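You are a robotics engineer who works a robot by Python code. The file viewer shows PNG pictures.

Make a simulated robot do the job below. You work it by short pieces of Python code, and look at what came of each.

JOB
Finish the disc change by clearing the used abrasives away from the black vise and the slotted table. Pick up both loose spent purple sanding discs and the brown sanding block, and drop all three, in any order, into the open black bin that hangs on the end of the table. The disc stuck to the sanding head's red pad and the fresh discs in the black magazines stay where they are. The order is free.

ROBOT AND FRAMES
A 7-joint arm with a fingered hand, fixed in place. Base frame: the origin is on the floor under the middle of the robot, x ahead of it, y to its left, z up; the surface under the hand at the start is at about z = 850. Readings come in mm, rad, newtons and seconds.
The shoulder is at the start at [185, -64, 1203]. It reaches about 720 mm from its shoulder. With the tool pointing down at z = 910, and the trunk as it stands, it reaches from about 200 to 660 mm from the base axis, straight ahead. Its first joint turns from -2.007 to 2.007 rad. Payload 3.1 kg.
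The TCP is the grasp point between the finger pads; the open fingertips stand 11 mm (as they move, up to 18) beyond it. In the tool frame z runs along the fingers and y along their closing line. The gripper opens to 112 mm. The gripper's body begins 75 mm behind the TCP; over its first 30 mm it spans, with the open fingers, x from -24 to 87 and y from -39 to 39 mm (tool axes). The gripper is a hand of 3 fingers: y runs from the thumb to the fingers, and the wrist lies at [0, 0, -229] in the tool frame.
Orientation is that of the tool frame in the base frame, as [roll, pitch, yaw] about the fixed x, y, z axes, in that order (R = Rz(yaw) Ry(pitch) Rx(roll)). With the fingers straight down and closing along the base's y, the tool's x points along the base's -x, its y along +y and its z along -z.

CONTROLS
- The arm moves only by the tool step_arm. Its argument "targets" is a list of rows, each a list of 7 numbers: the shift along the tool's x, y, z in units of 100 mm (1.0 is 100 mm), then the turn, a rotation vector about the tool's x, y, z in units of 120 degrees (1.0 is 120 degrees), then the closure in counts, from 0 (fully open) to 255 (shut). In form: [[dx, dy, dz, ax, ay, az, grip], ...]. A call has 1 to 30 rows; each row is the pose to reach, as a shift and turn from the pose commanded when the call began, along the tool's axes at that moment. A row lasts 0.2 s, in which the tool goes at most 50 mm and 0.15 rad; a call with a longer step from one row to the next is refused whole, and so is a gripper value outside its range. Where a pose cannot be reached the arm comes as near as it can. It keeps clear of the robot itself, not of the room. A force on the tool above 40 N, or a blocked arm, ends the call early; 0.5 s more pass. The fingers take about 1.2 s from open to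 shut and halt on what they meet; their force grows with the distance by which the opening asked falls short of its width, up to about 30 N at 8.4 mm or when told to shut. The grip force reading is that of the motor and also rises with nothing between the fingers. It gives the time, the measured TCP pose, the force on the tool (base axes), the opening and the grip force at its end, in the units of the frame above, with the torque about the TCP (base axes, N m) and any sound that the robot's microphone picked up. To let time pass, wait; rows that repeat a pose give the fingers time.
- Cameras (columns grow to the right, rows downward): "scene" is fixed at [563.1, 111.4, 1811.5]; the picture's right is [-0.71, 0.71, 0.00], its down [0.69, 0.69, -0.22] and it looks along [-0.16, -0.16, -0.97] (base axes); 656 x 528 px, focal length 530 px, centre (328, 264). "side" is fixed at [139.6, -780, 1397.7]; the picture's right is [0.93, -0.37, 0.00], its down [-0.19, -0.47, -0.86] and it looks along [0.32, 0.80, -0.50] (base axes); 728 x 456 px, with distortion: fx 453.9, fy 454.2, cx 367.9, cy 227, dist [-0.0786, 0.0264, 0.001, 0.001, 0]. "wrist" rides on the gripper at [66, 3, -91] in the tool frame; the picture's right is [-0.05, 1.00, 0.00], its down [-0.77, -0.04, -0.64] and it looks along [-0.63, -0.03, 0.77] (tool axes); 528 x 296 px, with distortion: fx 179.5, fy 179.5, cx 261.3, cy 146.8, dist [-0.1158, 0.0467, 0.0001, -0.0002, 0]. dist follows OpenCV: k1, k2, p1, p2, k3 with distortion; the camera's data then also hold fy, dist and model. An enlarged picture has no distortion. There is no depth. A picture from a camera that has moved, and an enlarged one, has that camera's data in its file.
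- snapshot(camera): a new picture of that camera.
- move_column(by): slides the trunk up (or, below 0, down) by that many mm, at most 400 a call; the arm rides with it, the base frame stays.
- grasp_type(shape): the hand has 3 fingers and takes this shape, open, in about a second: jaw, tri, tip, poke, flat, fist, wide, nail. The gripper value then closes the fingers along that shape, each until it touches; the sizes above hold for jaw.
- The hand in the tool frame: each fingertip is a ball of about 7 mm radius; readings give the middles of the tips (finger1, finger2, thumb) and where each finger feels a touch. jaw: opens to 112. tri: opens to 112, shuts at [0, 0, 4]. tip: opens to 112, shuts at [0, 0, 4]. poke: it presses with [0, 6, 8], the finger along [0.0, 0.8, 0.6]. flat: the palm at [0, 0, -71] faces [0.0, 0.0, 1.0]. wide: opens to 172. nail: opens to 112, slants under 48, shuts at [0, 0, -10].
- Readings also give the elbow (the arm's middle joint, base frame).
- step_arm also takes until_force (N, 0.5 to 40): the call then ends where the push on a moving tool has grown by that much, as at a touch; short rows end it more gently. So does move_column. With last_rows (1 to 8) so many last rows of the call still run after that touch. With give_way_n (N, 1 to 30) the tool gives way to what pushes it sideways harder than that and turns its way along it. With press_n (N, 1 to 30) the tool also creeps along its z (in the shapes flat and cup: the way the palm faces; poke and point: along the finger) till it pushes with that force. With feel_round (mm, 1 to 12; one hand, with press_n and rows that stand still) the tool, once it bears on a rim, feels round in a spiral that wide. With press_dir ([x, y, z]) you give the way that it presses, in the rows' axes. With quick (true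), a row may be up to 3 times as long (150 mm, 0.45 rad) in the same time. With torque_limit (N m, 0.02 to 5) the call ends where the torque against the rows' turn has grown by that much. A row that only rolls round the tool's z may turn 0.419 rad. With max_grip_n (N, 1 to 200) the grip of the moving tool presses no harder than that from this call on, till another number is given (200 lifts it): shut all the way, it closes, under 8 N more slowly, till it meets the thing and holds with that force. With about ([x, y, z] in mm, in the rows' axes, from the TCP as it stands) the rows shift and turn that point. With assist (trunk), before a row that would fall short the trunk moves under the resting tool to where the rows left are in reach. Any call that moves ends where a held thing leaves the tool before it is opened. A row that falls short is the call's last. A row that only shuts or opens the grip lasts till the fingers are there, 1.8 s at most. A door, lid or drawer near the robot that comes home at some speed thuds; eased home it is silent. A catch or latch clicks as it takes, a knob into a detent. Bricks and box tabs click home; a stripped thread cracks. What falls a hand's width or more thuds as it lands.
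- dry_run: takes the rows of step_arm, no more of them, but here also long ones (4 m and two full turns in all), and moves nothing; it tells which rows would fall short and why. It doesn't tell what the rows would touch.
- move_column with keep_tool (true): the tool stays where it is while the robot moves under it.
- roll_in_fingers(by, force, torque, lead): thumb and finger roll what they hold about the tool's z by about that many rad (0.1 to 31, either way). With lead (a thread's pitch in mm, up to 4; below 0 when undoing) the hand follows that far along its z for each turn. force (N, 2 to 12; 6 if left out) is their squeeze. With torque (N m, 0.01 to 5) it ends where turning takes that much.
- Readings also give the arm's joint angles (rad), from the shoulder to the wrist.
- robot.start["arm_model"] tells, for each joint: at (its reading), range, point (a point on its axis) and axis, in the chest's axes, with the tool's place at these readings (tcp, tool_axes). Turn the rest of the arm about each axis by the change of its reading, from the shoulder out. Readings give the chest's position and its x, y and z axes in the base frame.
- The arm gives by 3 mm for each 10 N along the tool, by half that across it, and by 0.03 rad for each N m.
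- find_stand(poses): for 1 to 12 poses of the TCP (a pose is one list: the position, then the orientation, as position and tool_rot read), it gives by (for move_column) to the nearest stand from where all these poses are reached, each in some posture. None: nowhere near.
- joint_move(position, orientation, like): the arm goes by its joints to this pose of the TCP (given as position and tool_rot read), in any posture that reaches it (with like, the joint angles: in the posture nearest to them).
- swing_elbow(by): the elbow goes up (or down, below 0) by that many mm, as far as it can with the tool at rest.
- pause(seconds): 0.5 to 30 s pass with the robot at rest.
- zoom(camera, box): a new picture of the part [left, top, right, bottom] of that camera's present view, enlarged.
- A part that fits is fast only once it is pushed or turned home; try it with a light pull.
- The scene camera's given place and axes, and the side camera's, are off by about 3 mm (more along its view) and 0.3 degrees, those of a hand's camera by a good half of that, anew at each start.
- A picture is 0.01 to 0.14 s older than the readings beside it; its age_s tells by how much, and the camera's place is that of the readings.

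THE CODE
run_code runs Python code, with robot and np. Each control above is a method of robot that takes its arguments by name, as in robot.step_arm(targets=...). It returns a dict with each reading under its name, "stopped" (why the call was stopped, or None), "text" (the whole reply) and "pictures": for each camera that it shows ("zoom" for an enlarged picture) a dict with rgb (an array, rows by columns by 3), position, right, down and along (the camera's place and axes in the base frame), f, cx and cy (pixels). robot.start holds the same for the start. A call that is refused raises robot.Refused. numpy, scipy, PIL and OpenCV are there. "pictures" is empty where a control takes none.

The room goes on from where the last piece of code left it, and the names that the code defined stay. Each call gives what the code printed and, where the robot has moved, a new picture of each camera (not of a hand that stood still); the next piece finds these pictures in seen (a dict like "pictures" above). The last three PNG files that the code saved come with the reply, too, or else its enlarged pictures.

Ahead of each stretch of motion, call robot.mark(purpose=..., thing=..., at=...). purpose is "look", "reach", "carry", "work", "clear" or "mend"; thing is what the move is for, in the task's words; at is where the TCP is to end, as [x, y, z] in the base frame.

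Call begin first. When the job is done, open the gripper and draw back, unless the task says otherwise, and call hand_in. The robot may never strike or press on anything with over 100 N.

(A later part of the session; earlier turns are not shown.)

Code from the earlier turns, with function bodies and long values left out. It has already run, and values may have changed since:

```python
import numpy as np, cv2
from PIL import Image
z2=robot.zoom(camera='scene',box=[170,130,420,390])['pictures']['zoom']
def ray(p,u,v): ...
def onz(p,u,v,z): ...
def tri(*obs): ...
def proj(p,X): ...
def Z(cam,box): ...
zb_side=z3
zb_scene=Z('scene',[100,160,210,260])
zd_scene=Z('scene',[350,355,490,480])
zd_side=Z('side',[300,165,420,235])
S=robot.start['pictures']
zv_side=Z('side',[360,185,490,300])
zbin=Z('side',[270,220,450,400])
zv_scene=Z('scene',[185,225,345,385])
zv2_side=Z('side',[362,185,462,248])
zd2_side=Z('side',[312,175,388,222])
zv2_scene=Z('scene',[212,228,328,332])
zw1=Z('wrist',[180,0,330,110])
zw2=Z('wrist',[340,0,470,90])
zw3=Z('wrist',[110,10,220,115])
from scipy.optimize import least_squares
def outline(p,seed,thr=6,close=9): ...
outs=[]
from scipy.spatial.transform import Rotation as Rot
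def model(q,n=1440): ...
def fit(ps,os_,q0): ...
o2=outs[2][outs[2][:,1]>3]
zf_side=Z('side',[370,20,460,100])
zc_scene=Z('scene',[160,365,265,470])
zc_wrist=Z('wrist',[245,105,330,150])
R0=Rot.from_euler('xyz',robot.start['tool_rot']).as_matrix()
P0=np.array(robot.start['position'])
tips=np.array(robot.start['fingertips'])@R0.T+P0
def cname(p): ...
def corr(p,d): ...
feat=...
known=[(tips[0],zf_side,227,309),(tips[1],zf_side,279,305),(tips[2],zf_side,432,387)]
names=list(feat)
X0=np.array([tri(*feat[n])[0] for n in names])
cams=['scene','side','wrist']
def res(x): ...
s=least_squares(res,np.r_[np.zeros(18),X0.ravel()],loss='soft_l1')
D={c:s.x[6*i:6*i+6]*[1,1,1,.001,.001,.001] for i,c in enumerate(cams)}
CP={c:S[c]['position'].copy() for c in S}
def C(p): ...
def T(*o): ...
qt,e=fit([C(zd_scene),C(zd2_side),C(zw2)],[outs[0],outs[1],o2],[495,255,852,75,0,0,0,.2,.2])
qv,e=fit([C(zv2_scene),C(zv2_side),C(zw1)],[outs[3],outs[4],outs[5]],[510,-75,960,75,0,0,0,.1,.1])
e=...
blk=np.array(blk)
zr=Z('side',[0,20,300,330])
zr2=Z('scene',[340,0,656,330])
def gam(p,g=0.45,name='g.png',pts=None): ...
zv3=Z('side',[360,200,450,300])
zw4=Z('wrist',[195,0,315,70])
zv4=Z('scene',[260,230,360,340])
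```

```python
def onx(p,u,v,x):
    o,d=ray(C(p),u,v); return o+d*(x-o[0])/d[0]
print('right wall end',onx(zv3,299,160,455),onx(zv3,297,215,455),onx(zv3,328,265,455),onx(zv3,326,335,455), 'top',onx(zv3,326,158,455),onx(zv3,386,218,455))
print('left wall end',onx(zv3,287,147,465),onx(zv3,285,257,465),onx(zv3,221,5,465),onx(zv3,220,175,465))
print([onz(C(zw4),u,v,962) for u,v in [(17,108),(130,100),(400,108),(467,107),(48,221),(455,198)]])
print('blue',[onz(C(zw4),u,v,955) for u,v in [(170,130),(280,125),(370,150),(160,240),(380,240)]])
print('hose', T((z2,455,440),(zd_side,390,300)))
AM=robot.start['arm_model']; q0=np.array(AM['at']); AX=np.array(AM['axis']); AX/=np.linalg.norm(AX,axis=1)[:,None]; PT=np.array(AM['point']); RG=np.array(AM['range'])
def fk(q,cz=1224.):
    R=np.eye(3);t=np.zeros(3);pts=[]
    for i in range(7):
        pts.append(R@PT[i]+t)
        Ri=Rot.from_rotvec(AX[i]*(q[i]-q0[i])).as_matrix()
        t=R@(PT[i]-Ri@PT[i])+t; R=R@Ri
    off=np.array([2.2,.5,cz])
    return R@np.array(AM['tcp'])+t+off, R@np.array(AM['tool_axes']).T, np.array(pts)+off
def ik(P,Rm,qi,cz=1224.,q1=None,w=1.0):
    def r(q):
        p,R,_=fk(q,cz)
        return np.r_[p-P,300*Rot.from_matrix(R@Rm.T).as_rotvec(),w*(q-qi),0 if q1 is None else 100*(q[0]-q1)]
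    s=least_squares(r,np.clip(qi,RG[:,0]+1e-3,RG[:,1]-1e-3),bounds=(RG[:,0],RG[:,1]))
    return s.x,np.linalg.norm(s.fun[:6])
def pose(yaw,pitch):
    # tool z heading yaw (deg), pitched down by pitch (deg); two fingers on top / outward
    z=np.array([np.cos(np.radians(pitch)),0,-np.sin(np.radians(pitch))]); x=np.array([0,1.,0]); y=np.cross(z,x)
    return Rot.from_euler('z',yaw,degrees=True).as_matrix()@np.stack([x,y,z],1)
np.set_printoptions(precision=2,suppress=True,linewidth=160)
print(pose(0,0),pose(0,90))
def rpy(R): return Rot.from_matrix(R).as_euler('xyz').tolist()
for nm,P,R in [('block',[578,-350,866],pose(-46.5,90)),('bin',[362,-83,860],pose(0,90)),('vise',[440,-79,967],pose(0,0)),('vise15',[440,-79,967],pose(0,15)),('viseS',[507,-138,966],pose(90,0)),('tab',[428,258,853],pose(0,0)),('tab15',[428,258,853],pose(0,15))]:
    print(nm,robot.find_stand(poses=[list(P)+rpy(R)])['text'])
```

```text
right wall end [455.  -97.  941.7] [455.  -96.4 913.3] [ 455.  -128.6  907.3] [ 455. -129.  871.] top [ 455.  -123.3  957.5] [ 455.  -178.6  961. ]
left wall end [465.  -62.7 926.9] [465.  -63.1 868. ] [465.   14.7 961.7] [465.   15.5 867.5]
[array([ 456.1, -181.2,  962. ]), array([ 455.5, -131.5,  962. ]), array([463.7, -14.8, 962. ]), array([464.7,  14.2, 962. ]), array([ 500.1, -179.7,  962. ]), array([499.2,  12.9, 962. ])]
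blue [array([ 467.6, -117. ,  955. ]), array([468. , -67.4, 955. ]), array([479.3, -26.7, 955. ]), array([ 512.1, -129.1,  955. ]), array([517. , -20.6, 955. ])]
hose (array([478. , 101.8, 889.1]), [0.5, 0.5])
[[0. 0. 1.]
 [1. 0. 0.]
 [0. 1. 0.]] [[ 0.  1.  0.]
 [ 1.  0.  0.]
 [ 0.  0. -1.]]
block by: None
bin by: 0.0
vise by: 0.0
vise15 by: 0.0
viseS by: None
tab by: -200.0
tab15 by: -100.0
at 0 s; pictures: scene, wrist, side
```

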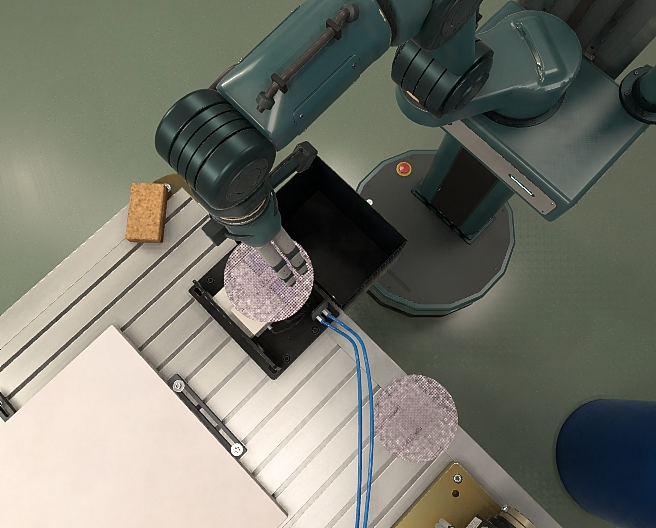

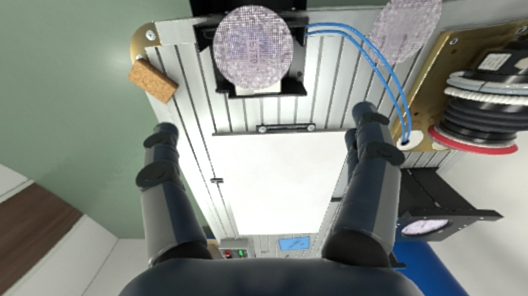

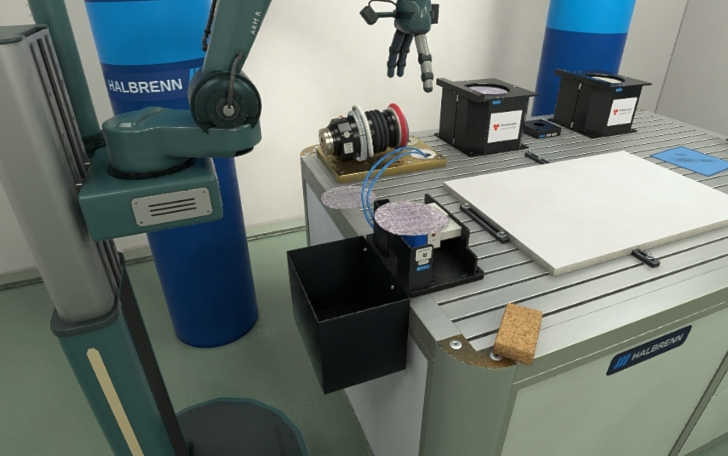

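```python
for u,v in [(523,328),(650,200),(428,3)]: print(onz(C(zr2),u,v,1124))
for u,v in [(328,237),(128,262),(325,207)]: print(onz(C(zr),u,v,1124))
def ony(p,u,v,y):
    o,d=ray(C(p),u,v); return o+d*(y-o[1])/d[1]
yy=onz(C(zr),328,237,1124)[1]; print(ony(zr,338,290,yy),ony(zr,150,322,yy))
cur={'P':P0.copy(),'R':R0.copy()}
def rows_of(poses,grips,P=None,R=None):
    P=cur['P'] if P is None else P; R=cur['R'] if R is None else R
    out=[]
    for (p,r),g in zip(poses,grips):
        out.append(list(R.T@(np.array(p)-P)/100)+list(Rot.from_matrix(R.T@r).as_rotvec()/np.radians(120))+[float(g)])
    return [[float(x) for x in r] for r in out]
from scipy.spatial.transform import Slerp
def lin(Pa,Ra,Pb,Rb,n):
    sl=Slerp([0,1],Rot.from_matrix([Ra,Rb])); 
    return [(np.array(Pa)+(np.array(Pb)-np.array(Pa))*t,sl(t).as_matrix()) for t in np.arange(1,n+1)/n]
for yaw,pit in [(0,5),(15,5),(25,5),(0,12),(15,12)]:
    Rg=pose(yaw,pit); Pg=np.array([442,-80,967.]); Pp=Pg-32*Rg[:,2]
    ps=lin(P0,R0,Pp,Rg,16)+[(Pg,Rg)]
    print(yaw,pit,robot.dry_run(targets=rows_of(ps,[0]*17))['text'])
    q=q0.copy()
    for p,r in ps: q,e=ik(p,r,q)
    print(q,e,fk(q)[2][[1,3,5]])
```

```text
[ 153.75  178.56 1124.  ]
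[ -19.48  182.43 1124.  ]
[ -34.45  -88.87 1124.  ]
[ 151.77 -123.37 1124.  ]
[ -36.88 -110.39 1124.  ]
[ 157.06  -32.35 1124.  ]
[ 151.64 -123.37 1059.61] [ -33.88 -123.37 1061.24]
0 5 would fall short: row 12, 13, 14, 15, 16, 17 (row 12: joint 2, 7 at its end (1 is at the shoulder); short by 18.0 mm and 0.122 rad; another posture of the arm reaches the last pose; with assist the robot looks for a place from which the rows are in reach)
fingertips at the last pose, as now bent (base frame): [[453.0, -71.0, 1028.0], [453.0, -91.0, 1028.0], [441.0, -81.0, 904.0]]
[ 1.95 -1.86  1.45  1.89  2.86  1.66 -3.  ] 83.34785340570969 [[   7.95 -129.93 1204.11]
 [ 244.47 -153.54 1218.99]
 [ 233.17 -152.32  989.63]]
15 5 would fall short: row 14, 15, 16, 17 (row 14: joint 2, 7 at its end (1 is at the shoulder); short by 9.0 mm and 0.052 rad; another posture of the arm reaches the last pose; with assist the robot looks for a place from which the rows are in reach)
fingertips at the last pose, as now bent (base frame): [[450.0, -69.0, 1028.0], [455.0, -88.0, 1028.0], [441.0, -81.0, 904.0]]
[ 1.95 -1.94  1.46  1.84  2.86  1.64 -3.  ] 59.085171814796375 [[   7.95 -129.93 1204.11]
 [ 245.55 -133.84 1216.66]
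 [ 242.02 -133.72  987.05]]
25 5 every row is in reach
fingertips at the last pose, as now bent (base frame): [[447.0, -68.0, 1028.0], [456.0, -86.0, 1028.0], [441.0, -81.0, 904.0]]
[ 1.95 -1.7   1.48  1.64  2.37  1.46 -3.  ] 53.157756778344435 [[   7.95 -129.93 1204.11]
 [ 237.68 -190.21 1213.28]
 [ 274.95 -199.8   986.89]]
0 12 would fall short: row 12, 13, 14, 15, 16, 17 (row 12: joint 2, 7 at its end (1 is at the shoulder); short by 4.0 mm and 0.017 rad; another posture of the arm reaches the last pose; with assist the robot looks for a place from which the rows are in reach)
fingertips at the last pose, as now bent (base frame): [[460.0, -71.0, 1026.0], [460.0, -91.0, 1026.0], [433.0, -81.0, 904.0]]
[ 1.95 -1.86  1.32  2.    2.86  1.5  -3.  ] 78.54325946993033 [[   7.95 -129.93 1204.11]
 [ 243.13 -152.35 1250.81]
 [ 237.29 -151.69 1021.25]]
15 12 would fall short: row 15, 16, 17 (row 15: joint 2, 7 at its end (1 is at the shoulder); short by 13.0 mm and 0.087 rad; another posture of the arm reaches the last pose; with assist the robot looks for a place from which the rows are in reach)
fingertips at the last pose, as now bent (base frame): [[457.0, -67.0, 1026.0], [462.0, -86.0, 1026.0], [434.0, -83.0, 904.0]]
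[ 1.95 -1.94  1.32  1.96  2.86  1.47 -3.  ] 56.999130163674906 [[   7.95 -129.93 1204.11]
 [ 244.25 -132.59 1250.14]
 [ 246.62 -132.55 1020.52]]
at 0 s; pictures: scene, wrist, side
```

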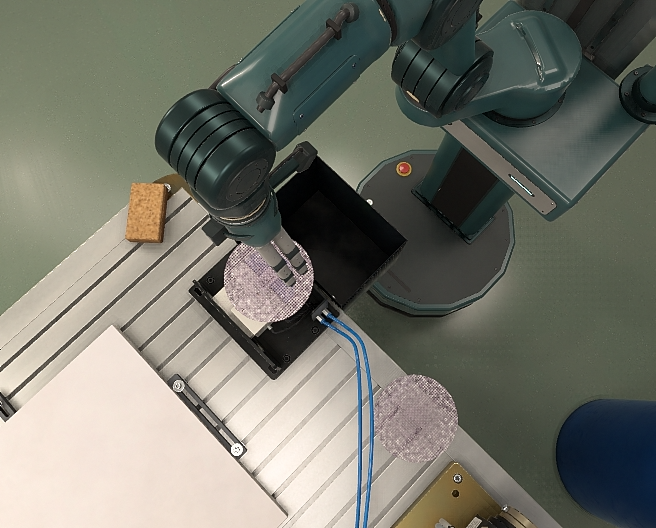

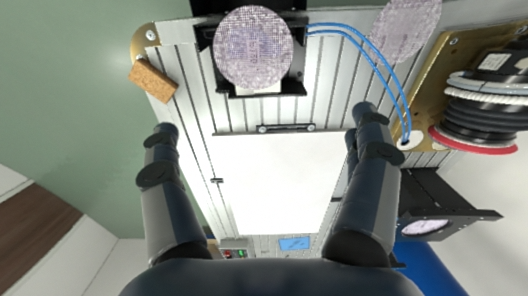

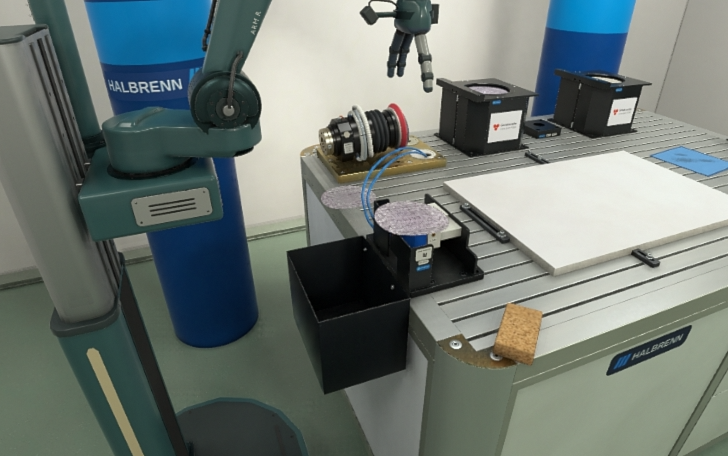

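```python
def boxd(p,lo,hi): return np.linalg.norm(np.maximum(0,np.maximum(lo-p,p-hi)),axis=-1)
def clear(q,cz):
    P,R,pts=fk(q,cz); lo=np.array([-37,-123,cz-165]); hi=np.array([157,182,cz-100])
    seg=np.vstack([np.linspace(pts[3],pts[5],10),np.linspace(pts[5],P,8)])
    return boxd(seg,lo,hi).min()
def sols(P,R,cz,q1s=np.arange(-1.8,1.81,.3)):
    out=[]
    for q1 in q1s:
        W=np.array(P)-229*R[:,2]; sh=np.array([60.5+140*np.cos(q1),-140*np.sin(q1)]); a=-np.arctan2(W[1]-sh[1],W[0]-sh[0]); q2=(a-q1+np.pi)%(2*np.pi)-np.pi
        got=[]
        for q5,q6 in [(0,1),(0,-1),(1.5,1),(-1.5,1),(1.5,-1),(-1.5,-1)]:
            for q7 in(-1.5,1.5):
                q,e=ik(np.array(P),R,np.array([q1,q2,1.2,1.5,q5,q6,q7]),cz,q1,w=.01)
                if e<.5 and abs(q[0]-q1)<.02 and not any(np.abs(q-g).max()<.05 for g in got): got.append(q)
        out+=got
    return out
import time; t=time.time()
for nm,P,R,cz in [('vise',[425,-80,967],pose(0,5),1224),('vise15',[425,-84,967],pose(15,5),1224),('bin',[362,-83,860],pose(0,80),1224)]:
    print(nm)
    for q in sols(P,R,cz,np.arange(-1.8,1.81,.6)): print(q,round(clear(q,cz)),fk(q,cz)[2][3])
print(time.time()-t)
```

```text
vise
[-0.6   2.04  1.52  2.11  1.73  1.55  2.66] 43 [ 206.67 -155.76 1203.48]
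[-0.6   2.04  1.52  2.11 -1.41 -1.55 -0.48] 43 [ 206.93 -155.73 1203.58]
[0.   1.62 1.7  2.3  1.61 1.48 2.28] 41 [ 189.89 -229.03 1161.43]
[ 0.    1.61  1.7   2.3  -1.53 -1.48 -0.86] 41 [ 190.46 -229.08 1161.54]
[ 1.8  -2.12  1.5   2.06  0.34 -1.87  0.13] 57 [ 253.57  -61.11 1208.83]
vise15
[-0.6   2.04  1.46  1.88  1.46  1.46  2.94] 54 [ 206.25 -156.6  1216.14]
[-0.6   2.04  1.46  1.88 -1.68 -1.46 -0.21] 54 [ 206.48 -156.57 1216.25]
[0.   1.54 1.55 2.16 1.42 1.37 2.58] 68 [ 207.14 -236.06 1196.8 ]
[ 0.    1.54  1.55  2.16 -1.72 -1.37 -0.56] 68 [ 207.51 -236.06 1196.92]
[0.6  0.55 1.73 2.31 1.74 1.64 2.25] 85 [ 268.56 -286.62 1154.35]
[ 0.6   0.55  1.73  2.31 -1.4  -1.64 -0.89] 85 [ 269.06 -286.43 1154.46]
[ 1.8  -1.76  1.5   2.06 -0.31 -1.88 -0.13] 69 [ 265.67 -145.3  1208.46]
bin
[-1.2   1.99  1.1   1.86  1.08  0.14 -1.86] 151 [ 268.91  -29.44 1302.03]
[-1.2   1.99  1.1   1.86 -2.06 -0.14  1.28] 151 [ 269.08  -29.26 1302.06]
[-0.6   1.44  1.04  2.25 -0.45 -0.3  -0.4 ] 165 [ 323.17  -84.27 1314.85]
[-0.6   1.44  1.04  2.26  2.69  0.3   2.74] 165 [ 323.13  -84.31 1314.86]
[-0.    0.6   1.1   2.53 -0.16 -0.64 -0.46] 165 [ 386.22 -126.87 1301.39]
[ 0.6  -0.57  1.1   2.54 -0.01 -0.67 -0.02] 165 [ 401.01  -85.22 1300.97]
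[ 1.2  -1.42  1.04  2.26  0.12 -0.33  0.11] 165 [ 325.64  -82.27 1314.83]
[ 1.8  -1.98  1.09  1.87  1.89 -0.03 -1.72] 145 [ 249.42  -96.33 1302.58]
[ 1.8  -1.98  1.1   1.87 -1.23  0.03  1.41] 145 [ 249.4   -96.13 1302.55]
17.54643440246582
at 0 s; pictures: none, as the robot has not moved
```

```python
qs=np.array(robot.start['joint angles'])
for yaw,q1,guess in [(15,0.2,[0.2,1.3,1.6,2.2,-1.6,-1.4,-.6]),(20,0.5,[0.5,.8,1.6,2.2,-1.5,-1.5,-.7]),(15,1.7,[1.7,-1.7,1.5,2.06,-.3,-1.88,-.1])]:
    Rg=pose(yaw,8); Pg=np.array([442,-80,967.]); Pp=Pg-40*Rg[:,2]
    qg,e=ik(Pp,Rg,np.array(guess),1224,q1,w=.01); print(qg,e,clear(qg,1224))
    ps=[]
    for t in np.linspace(0,1,21)[1:]:
        q=qs+(qg-qs)*t; p,r,_=fk(q); ps.append((p,r))
    for p,r in ps[1::2]: print('  ',p,r[:,2])
    print(robot.dry_run(targets=rows_of(ps+[(Pg,Rg)],[0]*21))['text'])
```

```text
[ 0.2   1.48  1.52  2.29 -1.78 -1.23 -0.66] 3.53627571072142e-07 57.01941945419946
   [ 531.02 -157.08 1173.86] [ 0.03 -0.17 -0.98]
   [ 531.88 -244.82 1117.49] [ 0.04 -0.31 -0.95]
   [ 511.86 -313.04 1060.26] [ 0.05 -0.39 -0.92]
   [ 479.13 -352.19 1000.02] [ 0.08 -0.39 -0.92]
   [ 441.37 -356.43  939.42] [ 0.14 -0.3  -0.94]
   [ 406.97 -324.78  887.3 ] [ 0.25 -0.15 -0.96]
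   [ 384.64 -264.02  856.55] [ 0.4   0.05 -0.92]
   [ 380.04 -190.19  859.04] [ 0.59  0.23 -0.77]
   [ 390.73 -125.53  899.74] [ 0.8   0.32 -0.5 ]
   [403.74 -90.25 972.57] [ 0.96  0.26 -0.14]
every row is in reach
fingertips at the last pose, as now bent (base frame): [[453.0, -68.0, 1028.0], [458.0, -87.0, 1028.0], [438.0, -82.0, 904.0]]
[ 0.5   0.99  1.56  2.33 -1.67 -1.28 -0.76] 4.508500792518045e-07 79.69730604358426
   [ 531.03 -152.08 1171.01] [ 0.04 -0.16 -0.99]
   [ 534.56 -234.95 1111.17] [ 0.05 -0.29 -0.96]
   [ 518.72 -299.28 1050.69] [ 0.06 -0.36 -0.93]
   [ 490.3  -335.86  988.32] [ 0.1  -0.35 -0.93]
   [ 455.71 -339.06  927.45] [ 0.17 -0.25 -0.95]
   [ 422.22 -308.14  877.14] [ 0.26 -0.09 -0.96]
   [ 397.98 -249.93  849.83] [ 0.4   0.12 -0.91]
   [ 389.03 -180.27  856.24] [ 0.58  0.31 -0.76]
   [ 394.71 -121.27  899.72] [ 0.77  0.41 -0.49]
   [404.78 -93.55 972.57] [ 0.93  0.34 -0.14]
every row is in reach
fingertips at the last pose, as now bent (base frame): [[452.0, -67.0, 1028.0], [458.0, -86.0, 1028.0], [438.0, -82.0, 904.0]]
[ 1.7  -1.63  1.47  2.24 -0.36 -1.97 -0.19] 2.0270973918989367e-07 56.255561777833634
   [ 549.31  -88.66 1175.46] [ 0.14 -0.03 -0.99]
   [ 583.74 -109.75 1120.86] [ 0.28 -0.05 -0.96]
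   [ 604.09 -124.56 1070.67] [ 0.41 -0.06 -0.91]
   [ 610.25 -131.66 1026.59] [ 0.53 -0.03 -0.85]
   [ 602.47 -130.98  990.34] [ 0.64  0.02 -0.77]
   [ 581.5  -123.87  963.67] [ 0.74  0.09 -0.67]
   [ 548.79 -112.88  948.13] [ 0.81  0.16 -0.56]
   [ 506.52 -101.32  944.66] [ 0.88  0.22 -0.43]
   [457.29 -92.75 953.2 ] [ 0.92  0.26 -0.29]
   [403.74 -90.25 972.57] [ 0.96  0.26 -0.14]
every row is in reach
fingertips at the last pose, as now bent (base frame): [[453.0, -68.0, 1028.0], [458.0, -87.0, 1028.0], [438.0, -82.0, 904.0]]
at 0 s; pictures: scene, wrist, side
```

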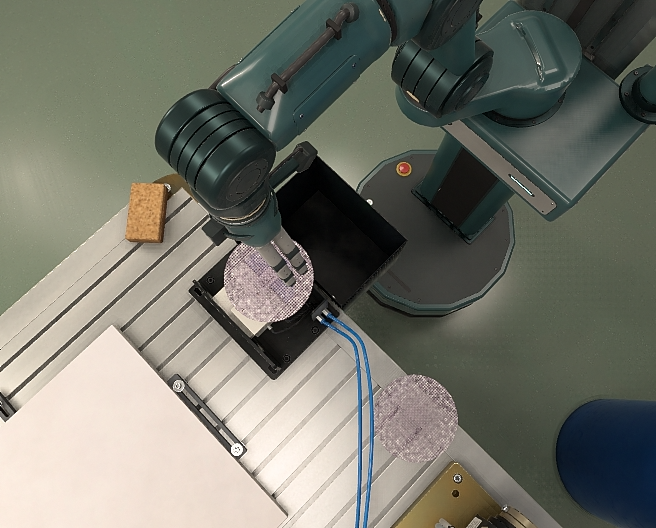

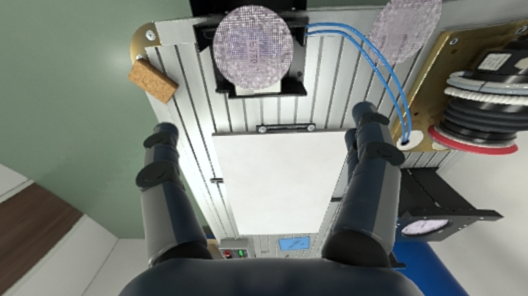

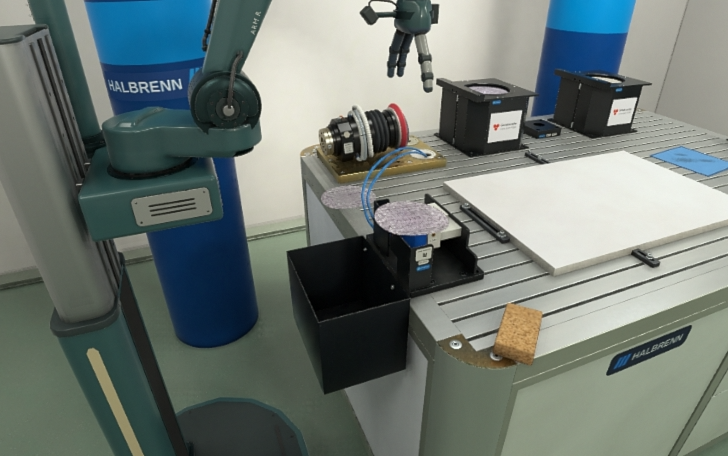

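```python
def fkb(Q,cz=1224.):
    n=len(Q); R=np.tile(np.eye(3),(n,1,1)); t=np.zeros((n,3)); pts=[]
    for i in range(7):
        pts.append(R@PT[i]+t)
        Ri=Rot.from_rotvec(np.outer(Q[:,i]-q0[i],AX[i])).as_matrix()
        t=np.einsum('nij,nj->ni',R,PT[i]-Ri@PT[i])+t; R=R@Ri
    off=np.array([2.2,.5,cz])
    return R@np.array(AM['tcp'])+t+off, R@np.array(AM['tool_axes']).T, np.stack(pts,1)+off
def sdbox(p,lo,hi):
    lo=np.array(lo,float);hi=np.array(hi,float); d=np.maximum(lo-p,p-hi)
    return np.linalg.norm(np.maximum(d,0),axis=-1)+np.minimum(d.max(-1),0)
ROOM={'table':([448,-398,0],[2000,900,852]),'vise':([433,-185,850],[625,40,972]),'hose':([465,30,850],[700,330,985]),'gold':([490,345,850],[760,700,1010]),
 'binF':([271,-203,687],[275,37,870]),'binR':([271,-203,687],[448,-199,870]),'binL':([271,33,687],[448,37,870])}
def handpts(g):
    h=g/2+7
    return [((0,h,5),12),((0,-h,5),9),((0,h+3,-30),16),((0,-h-3,-30),12),((0,0,-90),42),((66,3,-91),25),((0,0,-150),55),((0,0,-229),60)]
def clr(P,R,g,room,extra=[]):
    out=[]
    for c,r in handpts(g)+extra:
        X=P+R@np.array(c,float)
        out.append(np.min([sdbox(X,*room[k]) for k in room],axis=0)-r)
    return np.stack(out,-1)
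def plan(qa,Pb,Rb,qguess,cz,n=20,g=50,room=ROOM,extra=[],marg=25,wp=1/250.,init=None,wq=np.array([1,1,1,1,1,.7,.4])):
    Q=np.linspace(qa,qguess,n+1)[1:] if init is None else init
    def res(x):
        Q=np.vstack([qa,x.reshape(-1,7)]); P,R,pts=fkb(Q,cz); r=[]
        r.append((np.diff(Q,axis=0)*wq).ravel()); r.append(np.diff(P,axis=0).ravel()*wp)
        r.append(Rot.from_matrix(R[1:]@R[:-1].transpose(0,2,1)).as_rotvec().ravel())
        r.append(np.diff(P,2,axis=0).ravel()*wp*2)
        r.append((P[-1]-Pb)*.3); r.append(Rot.from_matrix(R[-1]@Rb.T).as_rotvec()*80)
        r.append(np.minimum(0,clr(P,R,g,room,extra)[1:-1]-marg).ravel()*.02)
        seg=np.concatenate([np.linspace(pts[:,3],pts[:,5],5),np.linspace(pts[:,5],P,4)[1:2]])
        r.append(np.minimum(0,sdbox(seg,[-37,-123,cz-165],[157,182,cz-100])-70).ravel()*.02)
        r.append(np.maximum(0,np.maximum(RG[:,0]+.18-Q,Q-RG[:,1]+.18)).ravel()*3)
        return np.concatenate(r)
    s=least_squares(res,Q.ravel(),max_nfev=60)
    Q=s.x.reshape(-1,7); return Q,s.cost
def show(Q,cz,g=50,room=ROOM,extra=[],step=2):
    P,R,_=fkb(Q,cz); c=clr(P,R,g,room,extra).min(-1)
    for i in list(range(0,len(Q)-1,step))+[len(Q)-1]: print(i,P[i].round(0),R[i][:,2],Q[i],round(c[i]))
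    return list(zip(P,R))
Rg=pose(15,8); Pg=np.array([442,-80,967.]); Pp=Pg-45*Rg[:,2]
for guess in ([1.7,-1.63,1.47,2.24,-.36,-1.9,-.19],[0.2,1.48,1.52,2.29,-1.78,-1.23,-.66]):
    t=time.time(); Q,c=plan(qs,Pp,Rg,np.array(guess),1224); print(c,time.time()-t)
    ps=show(Q,1224)
    print(robot.dry_run(targets=rows_of(ps+[(Pg,Rg)],[0]*21))['text'])
```

```text
0.6640977993059504 14.187718868255615
0 [ 507.  -77. 1209.] [ 0.05 -0.01 -1.  ] [ 0.56 -0.56  0.24  1.52 -0.01  1.34 -1.5 ] 219
2 [ 514. -104. 1161.] [ 0.15 -0.04 -0.99] [ 0.73 -0.72  0.26  1.7  -0.04  1.03 -1.35] 172
4 [ 516. -129. 1116.] [ 0.26 -0.06 -0.96] [ 0.89 -0.87  0.31  1.87 -0.09  0.7  -1.18] 128
6 [ 509. -153. 1074.] [ 0.38 -0.07 -0.92] [ 1.06 -1.01  0.38  2.03 -0.15  0.35 -1.  ] 85
8 [ 494. -175. 1040.] [ 0.5  -0.05 -0.87] [ 1.24 -1.13  0.47  2.16 -0.23 -0.02 -0.83] 49
10 [ 471. -191. 1013.] [ 0.62 -0.   -0.79] [ 1.42 -1.22  0.59  2.27 -0.32 -0.39 -0.69] 29
12 [ 442. -199.  996.] [ 0.73  0.05 -0.68] [ 1.6  -1.29  0.74  2.35 -0.4  -0.77 -0.59] 25
14 [ 415. -188.  987.] [ 0.83  0.11 -0.55] [ 1.74 -1.36  0.92  2.39 -0.46 -1.14 -0.51] 24
16 [ 405. -155.  979.] [ 0.9   0.17 -0.39] [ 1.78 -1.44  1.14  2.37 -0.48 -1.5  -0.41] 25
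18 [ 402. -114.  973.] [ 0.95  0.24 -0.21] [ 1.78 -1.57  1.38  2.26 -0.46 -1.81 -0.29] 23
19 [399. -92. 973.] [ 0.96  0.26 -0.14] [ 1.8  -1.71  1.45  2.21 -0.37 -1.92 -0.19] 24
every row is in reach
fingertips at the last pose, as now bent (base frame): [[453.0, -68.0, 1028.0], [458.0, -87.0, 1028.0], [438.0, -82.0, 904.0]]
0.6219452444870373 16.99743413925171
0 [ 507.  -88. 1201.] [ 0.02 -0.04 -1.  ] [ 0.5  -0.46  0.25  1.54 -0.04  1.33 -1.53] 211
2 [ 514. -136. 1139.] [ 0.08 -0.12 -0.99] [ 0.55 -0.44  0.29  1.76 -0.13  1.   -1.41] 147
4 [ 511. -181. 1080.] [ 0.16 -0.18 -0.97] [ 0.6  -0.41  0.37  1.95 -0.25  0.64 -1.25] 88
6 [ 499. -219. 1028.] [ 0.26 -0.19 -0.95] [ 0.67 -0.35  0.46  2.12 -0.4   0.26 -1.06] 38
8 [ 477. -246.  985.] [ 0.38 -0.12 -0.92] [ 0.76 -0.27  0.59  2.25 -0.57 -0.13 -0.91] 24
10 [ 447. -254.  952.] [ 0.51 -0.   -0.86] [ 0.86 -0.17  0.75  2.33 -0.76 -0.49 -0.83] 29
12 [ 413. -247.  933.] [ 0.65  0.12 -0.75] [ 0.96 -0.06  0.95  2.37 -0.93 -0.81 -0.82] 28
14 [ 386. -223.  928.] [ 0.78  0.21 -0.59] [ 1.05  0.05  1.17  2.39 -1.1  -1.08 -0.87] 24
16 [ 381. -177.  937.] [ 0.88  0.26 -0.4 ] [ 1.05  0.12  1.41  2.39 -1.22 -1.32 -0.91] 25
18 [ 391. -121.  959.] [ 0.94  0.27 -0.2 ] [ 0.95  0.16  1.64  2.4  -1.3  -1.58 -0.95] 24
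19 [399. -92. 973.] [ 0.96  0.26 -0.14] [ 0.85  0.18  1.73  2.42 -1.3  -1.73 -0.97] 25
every row is in reach
fingertips at the last pose, as now bent (base frame): [[453.0, -68.0, 1028.0], [458.0, -87.0, 1028.0], [438.0, -82.0, 904.0]]
at 0 s; pictures: scene, wrist, side
```

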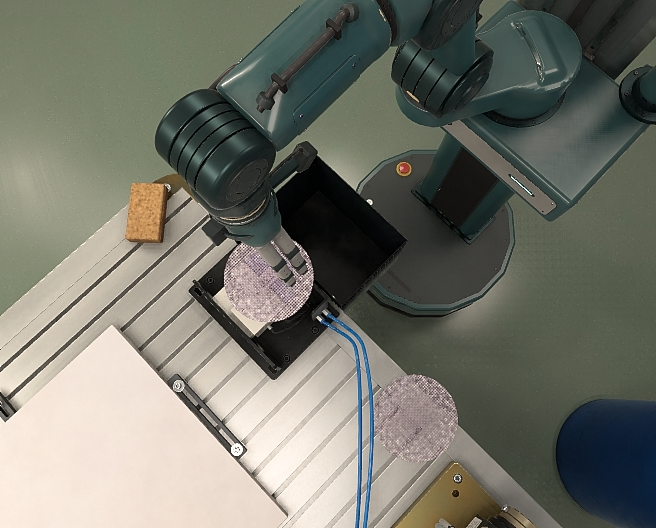

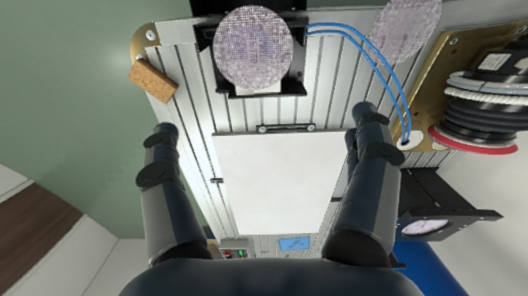

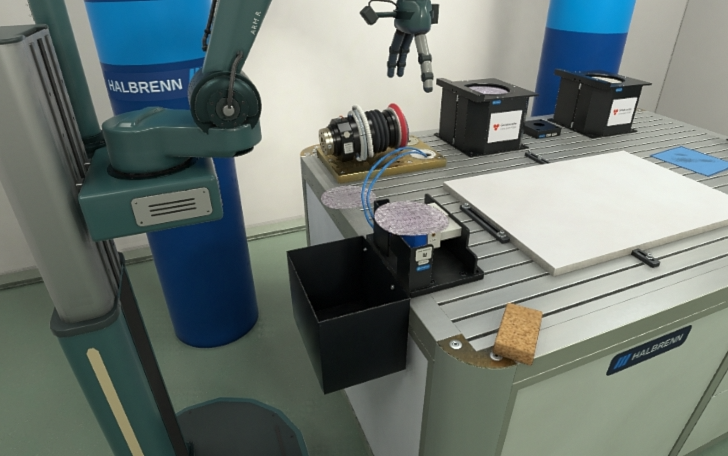

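```python
Rg=pose(17,7); Pg=np.array([445,-81,967.]); Pp=Pg-42*Rg[:,2]
Q,c=plan(qs,Pp,Rg,np.array([1.7,-1.63,1.47,2.24,-.36,-1.9,-.19]),1224,n=18,wp=1/70.,marg=28); print(c)
ps1=show(Q,1224)
print(robot.dry_run(targets=rows_of(ps1+[(Pg,Rg)],[0]*19))['text'])
# probe joint 7 by rolling (dry run only)
for sg in(1,-1):
    pr=[(Pp,Rg@Rot.from_rotvec([0,0,sg*a]).as_matrix()) for a in np.arange(1,11)*0.3]
    print(robot.dry_run(targets=rows_of(ps1+pr,[0]*28))['text'].split('\n')[0])
for nm,P,R,cz in [('tab',[410,258,853],pose(0,5),1224),('tab',[410,258,853],pose(0,5),1124),('bin',[350,-83,880],pose(0,70),1124)]:
    print(nm,cz)
    for q in sols(P,R,cz,np.arange(-1.5,1.51,.5)):
        if abs(q[4])<2: print(q,round(clear(q,cz)),fk(q,cz)[2][3])
```

```text
1.1137195564105147
0 [ 496.  -66. 1216.] [ 0.04 -0.01 -1.  ] [ 0.57 -0.6   0.2   1.53 -0.01  1.37 -1.46] 223
2 [ 487.  -69. 1183.] [ 0.13 -0.02 -0.99] [ 0.75 -0.86  0.16  1.74 -0.04  1.11 -1.23] 193
4 [ 476.  -73. 1151.] [ 0.24 -0.02 -0.97] [ 0.94 -1.1   0.14  1.94 -0.08  0.83 -0.99] 163
6 [ 465.  -76. 1118.] [ 0.37 -0.01 -0.93] [ 1.12 -1.32  0.16  2.11 -0.16  0.51 -0.73] 127
8 [ 452.  -80. 1087.] [ 0.49  0.05 -0.87] [ 1.31 -1.5   0.22  2.27 -0.28  0.15 -0.48] 91
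10 [ 438.  -83. 1058.] [ 0.59  0.15 -0.79] [ 1.52 -1.61  0.36  2.37 -0.41 -0.24 -0.27] 57
12 [ 423.  -86. 1031.] [ 0.67  0.28 -0.69] [ 1.7  -1.66  0.57  2.4  -0.54 -0.66 -0.15] 31
14 [ 410.  -89. 1005.] [ 0.77  0.37 -0.52] [ 1.78 -1.61  0.85  2.4  -0.59 -1.12 -0.15] 24
16 [405. -92. 983.] [ 0.89  0.35 -0.28] [ 1.79 -1.58  1.24  2.31 -0.55 -1.63 -0.22] 23
17 [405. -93. 972.] [ 0.95  0.29 -0.12] [ 1.8  -1.65  1.46  2.17 -0.46 -1.89 -0.21] 18
every row is in reach
fingertips at the last pose, as now bent (base frame): [[454.0, -69.0, 1028.0], [460.0, -88.0, 1028.0], [442.0, -83.0, 904.0]]
would fall short: row 25, 26, 27, 28 (row 25: the arm would meet the robot's body; short by 1.0 mm and 0.838 rad; another posture of the arm reaches the last pose; with assist the robot looks for a place from which the rows are in reach)
would fall short: row 28 (row 28: joint 1, 7 at its end (1 is at the shoulder); short by 1.0 mm and 0.157 rad; another posture of the arm reaches the last pose; with assist the robot looks for a place from which the rows are in reach)
tab 1224
[-1.5   0.69  1.98  1.48  0.82 -1.7   0.23] 109 [ 209.09  286.73 1099.27]
[-1.   -0.26  2.    1.52 -1.9   1.6  -2.78] 121 [ 198.11  308.38 1096.39]
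[-1.   -0.25  2.    1.52  1.24 -1.6   0.36] 121 [ 198.4   308.36 1096.5 ]
[-0.5  -1.08  1.97  1.38 -1.58  1.48 -2.94] 90 [ 181.58  271.09 1102.17]
[-0.5  -1.08  1.97  1.38  1.56 -1.48  0.2 ] 90 [ 181.8   271.17 1102.3 ]
[ 0.   -1.64  2.01  1.02  1.65 -1.49 -0.11] 34 [ 186.17  198.9  1094.9 ]
tab 1124
[-1.5   0.69  1.57  2.04  0.84 -1.8   0.34] 102 [ 231.89  310.81 1090.92]
[-1.   -0.26  1.59  2.08 -1.89  1.65 -2.63] 107 [ 208.78  340.84 1085.43]
[-1.   -0.25  1.59  2.08  1.25 -1.65  0.51] 107 [ 209.09  340.76 1085.56]
[-0.5  -1.08  1.54  1.95 -1.59  1.48 -2.79] 95 [ 181.34  303.45 1098.  ]
[-0.5  -1.08  1.54  1.95  1.55 -1.49  0.35] 95 [ 181.59  303.47 1098.14]
[ 0.   -1.64  1.53  1.67  1.64 -1.48  0.05] 67 [ 183.46  236.08 1101.62]
[ 0.5  -2.08  1.6   1.28 -1.54  1.49  2.88] 29 [ 182.16  167.13 1083.77]
[ 0.5  -2.08  1.6   1.28  1.6  -1.49 -0.26] 29 [ 182.31  167.15 1083.93]
bin 1124
[-1.5   2.34  0.68  2.03  0.92  0.32 -1.7 ] 132 [ 186.71   10.61 1286.53]
[-1.    1.98  0.56  2.33  1.39  0.29 -2.33] 132 [ 221.45   -9.1  1306.41]
[-1.    1.98  0.56  2.33 -1.75 -0.29  0.81] 132 [ 221.6    -8.97 1306.43]
[ 1.5  -1.77  0.5   2.49  0.46 -0.21 -0.2 ] 132 [ 207.46 -101.13 1314.59]
at 0 s; pictures: scene, wrist, side
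```

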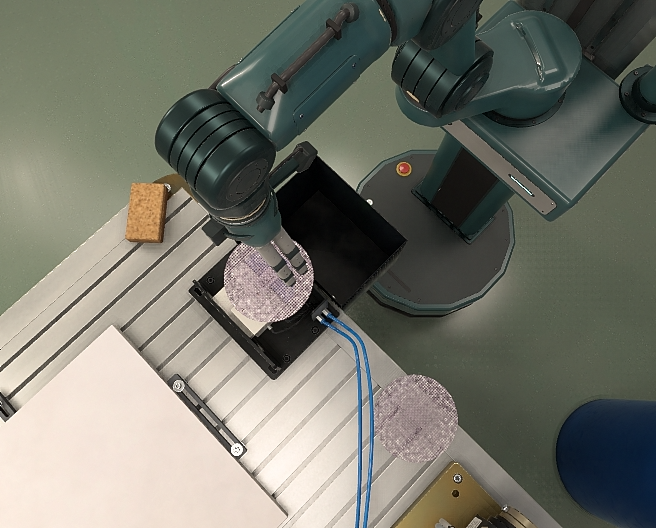

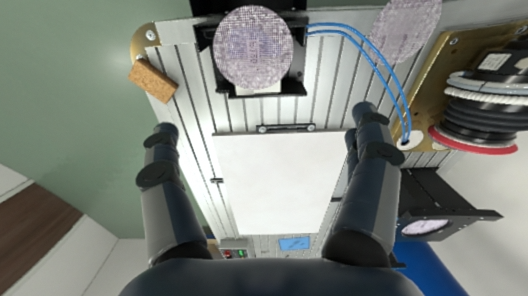

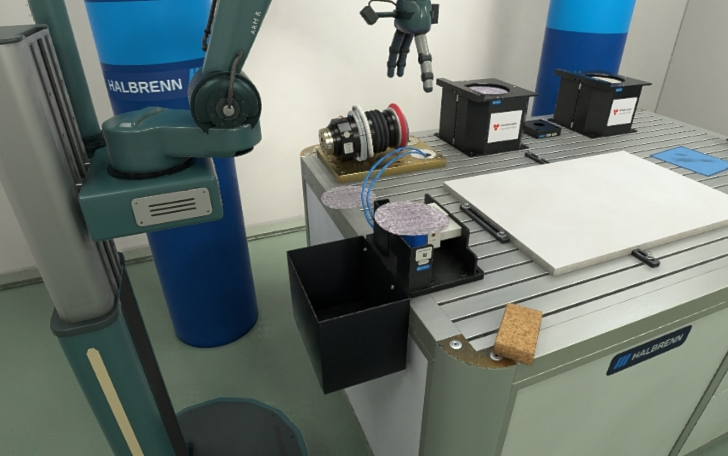

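```python
def resample(ps,P=None,R=None,dmax=42.,amax=.13,ease=True):
    P=cur['P'] if P is None else P; R=cur['R'] if R is None else R
    Ps=np.array([P]+[p for p,_ in ps],float); Rs=Rot.from_matrix([R]+[r for _,r in ps])
    d=np.maximum(np.linalg.norm(np.diff(Ps,axis=0),axis=1)/dmax,(Rs[1:]*Rs[:-1].inv()).magnitude()/amax)+1e-6
    s=np.r_[0,np.cumsum(d)]; L=s[-1]
    if ease and L>2.5:
        n=int(np.ceil(L+1.4)); w=np.ones(n); w[0]=.6; w[-1]=.35; w[-2]=.7
    else:
        n=int(np.ceil(L)); w=np.ones(n)
    t=np.minimum(np.cumsum(w)/w.sum()*L,L); sl=Slerp(s,Rs)
    return [(np.array([np.interp(x,s,Ps[:,k]) for k in range(3)]),sl(x).as_matrix()) for x in t]
last={}
def report(r):
    global last; last=r
    print({k:r.get(k) for k in('stopped','clock','position','tool_rot','contact_force','finger_gap','gripper_force','fingertips','joint angles','chest position')})
    ex=[l for l in r['text'].split('\n') if not any(l.startswith(k) for k in('clock','position','tool_rot','contact_force','finger_gap','gripper_force','fingertips','joint angles','chest','shape','elbow','trunk'))]
    print(ex)
def meas(r=None):
    r=r or last; return np.array(r['position']),Rot.from_euler('xyz',r['tool_rot']).as_matrix()
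def tipsb(r=None):
    r=r or last; P,R=meas(r); return np.array(r['fingertips'])@R.T+P
def go(ps,grips,**kw):
    if np.isscalar(grips): grips=[grips]*len(ps)
    r=robot.step_arm(targets=rows_of(ps,grips),**kw); report(r)
    if r['stopped']: cur['P'],cur['R']=meas(r)
    else: cur['P'],cur['R']=np.array(ps[-1][0],float),ps[-1][1]
    P,R=meas(r); print('err',P-cur['P'],Rot.from_matrix(R@cur['R'].T).as_rotvec()*57.3,'tips',tipsb(r).round(1).tolist())
    return r
def dry(ps,g=0):
    return robot.dry_run(targets=rows_of(ps,[g]*len(ps)))['text']
ps=resample(ps1); print(len(ps)); tx=dry(ps); print(tx)
if tx.startswith('every'):
    robot.mark(purpose='reach',thing='spent sanding disc on the vise',at=[float(x) for x in ps[-1][0]])
    r=go(ps,np.minimum(165,np.linspace(15,230,len(ps))).round())
```

```text
18
every row is in reach
fingertips at the last pose, as now bent (base frame): [[414.0, -81.0, 1033.0], [420.0, -100.0, 1033.0], [402.0, -95.0, 909.0]]
{'stopped': None, 'clock': 4.4, 'position': [432.8, -86.2, 1046.5], 'tool_rot': [2.46, 0.256, 2.22], 'contact_force': [0.0, -0.2, 0.1], 'finger_gap': 42.3, 'gripper_force': 0.0, 'fingertips': [[9.7, 27.7, 4.0], [-10.1, 28.1, 3.2], [-0.5, -27.1, 2.1]], 'joint angles': [1.981, -1.948, 0.552, 2.114, 2.257, 0.321, -2.967], 'chest position': [0.6, -1.3, 1220.9]}
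['ft_torque: [-0.05, 0.01, -0.01]', 'out of reach, approached as far as the arm can: row 11 (row 11: joint 1, 7 at its end (1 is at the shoulder); short by 17.0 mm and 0.122 rad)', "joints allow a turn about the tool's z of: [6.283, 0.0]"]
err [27.64  7.03 74.35] [-32.39  32.61  13.47] tips [[444.1, -61.3, 1057.9], [455.4, -76.5, 1063.8], [420.2, -102.3, 1028.5]]
at 5 s; pictures: scene, wrist, side
```

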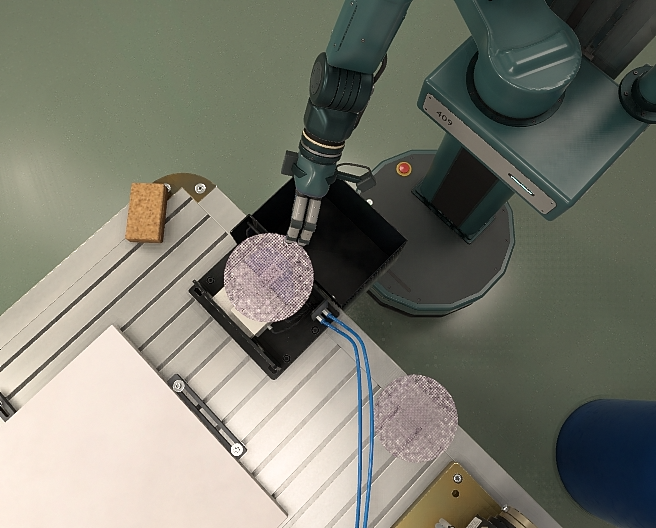

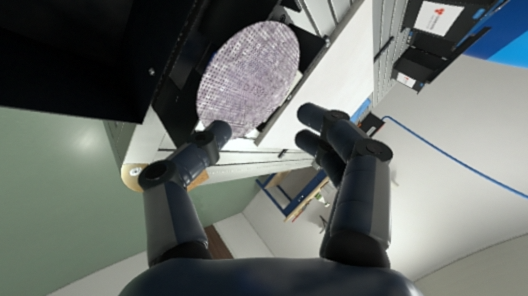

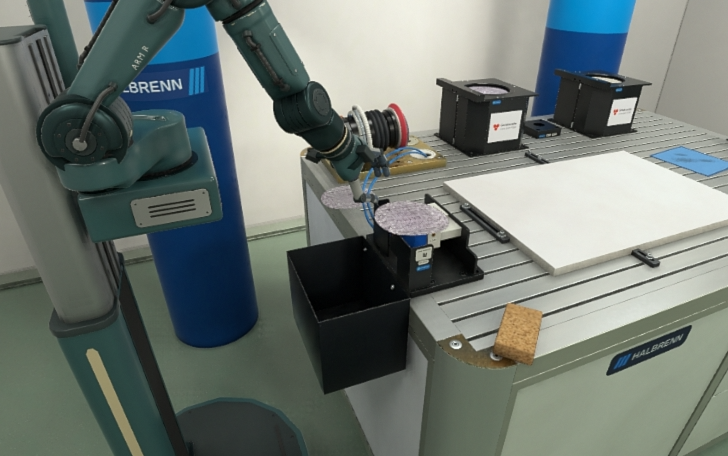

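```python
cur['P'],cur['R']=meas()
qn=np.array(last['joint angles']); cz=last['chest position'][2]
print(fk(qn,cz)[0],cur['P'])
for q1,guess in [(1.75,[1.8,-1.65,1.46,2.17,-.46,-1.89,-.21]),(1.4,[1.4,-1,1.6,2.3,-.8,-1.89,-.5]),(1.0,[1,0,1.7,2.3,-1.2,-1.8,-.9])]:
  for back in(42,):
    Pq=Pg-back*Rg[:,2]
    qg,e=ik(Pq,Rg,np.array(guess),cz,q1,w=.01); print(qg,e)
    _=show(np.linspace(qn,qg,21)[1:],cz,g=42)
```

```text
[ 432.26  -86.68 1046.04] [ 432.8  -86.2 1046.5]
[ 1.75 -1.61  1.46  2.2  -0.46 -1.92 -0.23] 4.4690664773566383e-08
0 [ 407. -104. 1011.] [ 0.51  0.16 -0.85] [ 1.97 -1.93  0.6   2.12  2.12  0.21 -2.83] 37
2 [ 361. -151.  961.] [ 0.32 -0.03 -0.95] [ 1.95 -1.9   0.69  2.13  1.85 -0.01 -2.56] 37
4 [ 331. -205.  935.] [ 0.2  -0.25 -0.95] [ 1.92 -1.86  0.78  2.14  1.58 -0.24 -2.28] 50
6 [ 324. -253.  927.] [ 0.2  -0.44 -0.87] [ 1.9  -1.83  0.87  2.14  1.3  -0.46 -2.01] 50
8 [ 338. -284.  928.] [ 0.3  -0.57 -0.76] [ 1.88 -1.8   0.96  2.15  1.03 -0.69 -1.73] 60
10 [ 367. -291.  931.] [ 0.47 -0.59 -0.65] [ 1.85 -1.76  1.05  2.16  0.76 -0.91 -1.46] 45
12 [ 399. -272.  933.] [ 0.67 -0.5  -0.55] [ 1.83 -1.73  1.14  2.17  0.49 -1.13 -1.19] 37
14 [ 422. -230.  935.] [ 0.83 -0.31 -0.46] [ 1.81 -1.69  1.23  2.18  0.22 -1.36 -0.91] 8
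16 [ 429. -174.  942.] [ 0.93 -0.06 -0.35] [ 1.78 -1.66  1.32  2.19 -0.06 -1.58 -0.64] -21
18 [ 417. -118.  959.] [ 0.96  0.18 -0.21] [ 1.76 -1.63  1.42  2.2  -0.33 -1.8  -0.36] 3
19 [405. -93. 972.] [ 0.95  0.29 -0.12] [ 1.75 -1.61  1.46  2.2  -0.46 -1.92 -0.23] 17
[ 1.44 -1.19  1.52  2.31 -0.63 -2.01 -0.39] 9.475652021059815
0 [ 406. -108. 1008.] [ 0.5   0.15 -0.85] [ 1.95 -1.91  0.6   2.12  2.11  0.2  -2.84] 34
2 [ 357. -161.  955.] [ 0.29 -0.05 -0.96] [ 1.9  -1.83  0.7   2.14  1.82 -0.03 -2.58] 42
4 [ 325. -221.  929.] [ 0.17 -0.27 -0.95] [ 1.85 -1.76  0.79  2.16  1.53 -0.26 -2.32] 41
6 [ 319. -272.  920.] [ 0.16 -0.47 -0.87] [ 1.79 -1.68  0.89  2.18  1.24 -0.49 -2.06] 56
8 [ 335. -303.  920.] [ 0.27 -0.58 -0.76] [ 1.74 -1.61  0.99  2.2   0.96 -0.73 -1.81] 53
10 [ 367. -307.  919.] [ 0.46 -0.58 -0.67] [ 1.68 -1.53  1.09  2.22  0.67 -0.96 -1.55] 38
12 [ 399. -282.  916.] [ 0.66 -0.47 -0.59] [ 1.63 -1.45  1.18  2.24  0.38 -1.19 -1.29] 23
14 [ 422. -234.  917.] [ 0.82 -0.26 -0.51] [ 1.58 -1.38  1.28  2.26  0.09 -1.43 -1.03] 11
16 [ 428. -175.  928.] [ 0.92 -0.   -0.4 ] [ 1.52 -1.3   1.38  2.28 -0.2  -1.66 -0.77] -21
18 [ 418. -120.  953.] [ 0.95  0.22 -0.24] [ 1.47 -1.22  1.47  2.3  -0.49 -1.89 -0.52] -4
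19 [409. -98. 972.] [ 0.94  0.31 -0.13] [ 1.44 -1.19  1.52  2.31 -0.63 -2.01 -0.39] 14
[ 1.   -0.32  1.68  2.4  -1.09 -1.96 -0.81] 9.348007353398901e-07
0 [ 405. -116. 1004.] [ 0.49  0.15 -0.86] [ 1.93 -1.87  0.61  2.13  2.09  0.21 -2.86] 29
2 [ 352. -183.  945.] [ 0.25 -0.05 -0.97] [ 1.83 -1.7   0.72  2.16  1.75 -0.02 -2.64] 48
4 [ 315. -249.  914.] [ 0.11 -0.27 -0.96] [ 1.74 -1.54  0.84  2.18  1.42 -0.25 -2.43] 34
6 [ 303. -302.  899.] [ 0.09 -0.44 -0.89] [ 1.64 -1.38  0.95  2.21  1.09 -0.48 -2.21] 64
8 [ 315. -330.  888.] [ 0.19 -0.53 -0.83] [ 1.54 -1.22  1.06  2.24  0.75 -0.7  -1.99] 56
10 [ 341. -326.  874.] [ 0.36 -0.5  -0.79] [ 1.44 -1.05  1.18  2.27  0.42 -0.93 -1.78] 40
12 [ 370. -290.  863.] [ 0.56 -0.35 -0.75] [ 1.34 -0.89  1.29  2.3   0.08 -1.16 -1.56] 9
14 [ 393. -231.  865.] [ 0.72 -0.13 -0.68] [ 1.25 -0.73  1.4   2.33 -0.25 -1.39 -1.35] -7
16 [ 405. -164.  890.] [ 0.85  0.11 -0.52] [ 1.15 -0.56  1.51  2.35 -0.59 -1.61 -1.13] 3
18 [ 407. -110.  941.] [ 0.93  0.26 -0.27] [ 1.05 -0.4   1.63  2.38 -0.92 -1.84 -0.91] 4
19 [405. -93. 972.] [ 0.95  0.29 -0.12] [ 1.   -0.32  1.68  2.4  -1.09 -1.96 -0.81] 17
at 5 s; pictures: none, as the robot has not moved
```

```python
res_=[]
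for x in(370,390,405):
  for y in(-95,-120):
    for z in(990,1010,1030):
      for yaw in(17,25,32):
        for pit in(7,15,25):
          Rq=pose(yaw,pit); Pq=np.array([x,y,z],float)
          qg,e=ik(Pq,Rq,np.array([1.8,-1.65,1.2,2.2,-.46,-1.6,-.21]),cz,1.8,w=.01)
          if e>.5 or qg[5]<-1.9 or qg[3]>2.48: continue
          Qp=np.linspace(qn,qg,31); P,R,_=fkb(Qp,cz); c=clr(P,R,42,ROOM).min()
          cb=min(clear(q,cz) for q in Qp[::5])
          L=np.linalg.norm(np.diff(P,axis=0),axis=1).sum()+np.linalg.norm(Pq-Pp)
          res_.append((round(c),round(cb),round(L),round(min(z,1046)-P[:,2].min()),x,y,z,yaw,pit,qg))
res_.sort(key=lambda r:-r[0])
for r in res_[:25]: print(r)
```

```text
(23, 111, 595, 76, 370, -120, 1030, 32, 15, array([ 1.8 , -1.22,  1.02,  2.42, -1.08, -1.44, -0.27]))
(23, 121, 521, 60, 390, -120, 1030, 32, 25, array([ 1.8 , -1.33,  0.83,  2.41, -0.99, -1.18, -0.09]))
(22, 62, 587, 57, 370, -120, 990, 17, 15, array([ 1.8 , -1.45,  1.28,  2.45, -0.64, -1.77, -0.35]))
(22, 96, 580, 76, 390, -120, 1030, 25, 15, array([ 1.8 , -1.35,  1.02,  2.44, -0.84, -1.52, -0.25]))
(21, 88, 533, 46, 370, -120, 990, 25, 25, array([ 1.8 , -1.37,  1.04,  2.47, -0.78, -1.39, -0.29]))
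(21, 100, 515, 62, 390, -95, 1030, 32, 25, array([ 1.8 , -1.45,  0.83,  2.45, -0.87, -1.22, -0.11]))
(20, 110, 532, 53, 370, -120, 1010, 32, 25, array([ 1.8 , -1.29,  0.93,  2.44, -0.99, -1.25, -0.21]))
(19, 87, 590, 69, 370, -120, 1010, 25, 15, array([ 1.8 , -1.3 ,  1.14,  2.44, -0.89, -1.58, -0.35]))
(18, 37, 579, 57, 370, -95, 990, 17, 15, array([ 1.8 , -1.62,  1.29,  2.46, -0.48, -1.86, -0.28]))
(18, 89, 582, 59, 370, -120, 990, 25, 15, array([ 1.8 , -1.3 ,  1.24,  2.37, -0.89, -1.6 , -0.37]))
(18, 65, 617, 87, 390, -120, 1030, 17, 7, array([ 1.8 , -1.47,  1.21,  2.43, -0.65, -1.85, -0.3 ]))
(18, 76, 498, 54, 405, -120, 1010, 17, 25, array([ 1.8 , -1.56,  0.93,  2.47, -0.5 , -1.36, -0.13]))
(18, 104, 508, 62, 405, -120, 1030, 25, 25, array([ 1.8 , -1.44,  0.83,  2.44, -0.76, -1.22, -0.09]))
(17, 87, 635, 89, 370, -120, 1030, 25, 7, array([ 1.8 , -1.27,  1.2 ,  2.42, -0.97, -1.72, -0.39]))
(17, 85, 501, 63, 405, -95, 1030, 25, 25, array([ 1.8 , -1.56,  0.83,  2.47, -0.64, -1.25, -0.1 ]))
(16, 66, 587, 69, 370, -95, 1010, 25, 15, array([ 1.8 , -1.45,  1.16,  2.48, -0.76, -1.67, -0.35]))
(16, 96, 512, 53, 390, -120, 1010, 25, 25, array([ 1.8 , -1.41,  0.93,  2.45, -0.76, -1.3 , -0.18]))
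(16, 121, 509, 49, 390, -120, 1010, 32, 25, array([ 1.8 , -1.33,  0.92,  2.36, -0.97, -1.21, -0.13]))
(15, 67, 578, 57, 370, -95, 990, 25, 15, array([ 1.8 , -1.45,  1.25,  2.41, -0.76, -1.68, -0.36]))
(15, 73, 577, 78, 390, -95, 1030, 25, 15, array([ 1.8 , -1.49,  1.03,  2.48, -0.72, -1.58, -0.25]))
(15, 104, 498, 50, 405, -120, 1010, 25, 25, array([ 1.8 , -1.44,  0.92,  2.39, -0.75, -1.26, -0.13]))
(15, 72, 569, 77, 405, -120, 1030, 17, 15, array([ 1.8 , -1.52,  1.03,  2.46, -0.56, -1.61, -0.19]))
(14, 89, 594, 79, 370, -95, 1030, 32, 15, array([ 1.8 , -1.34,  1.03,  2.47, -0.97, -1.5 , -0.3 ]))
(14, 110, 526, 43, 370, -120, 990, 32, 25, array([ 1.8 , -1.29,  1.03,  2.39, -0.98, -1.27, -0.25]))
(14, 97, 614, 84, 390, -120, 1030, 25, 7, array([ 1.8 , -1.33,  1.18,  2.36, -0.91, -1.69, -0.31]))
at 5 s; pictures: none, as the robot has not moved
```

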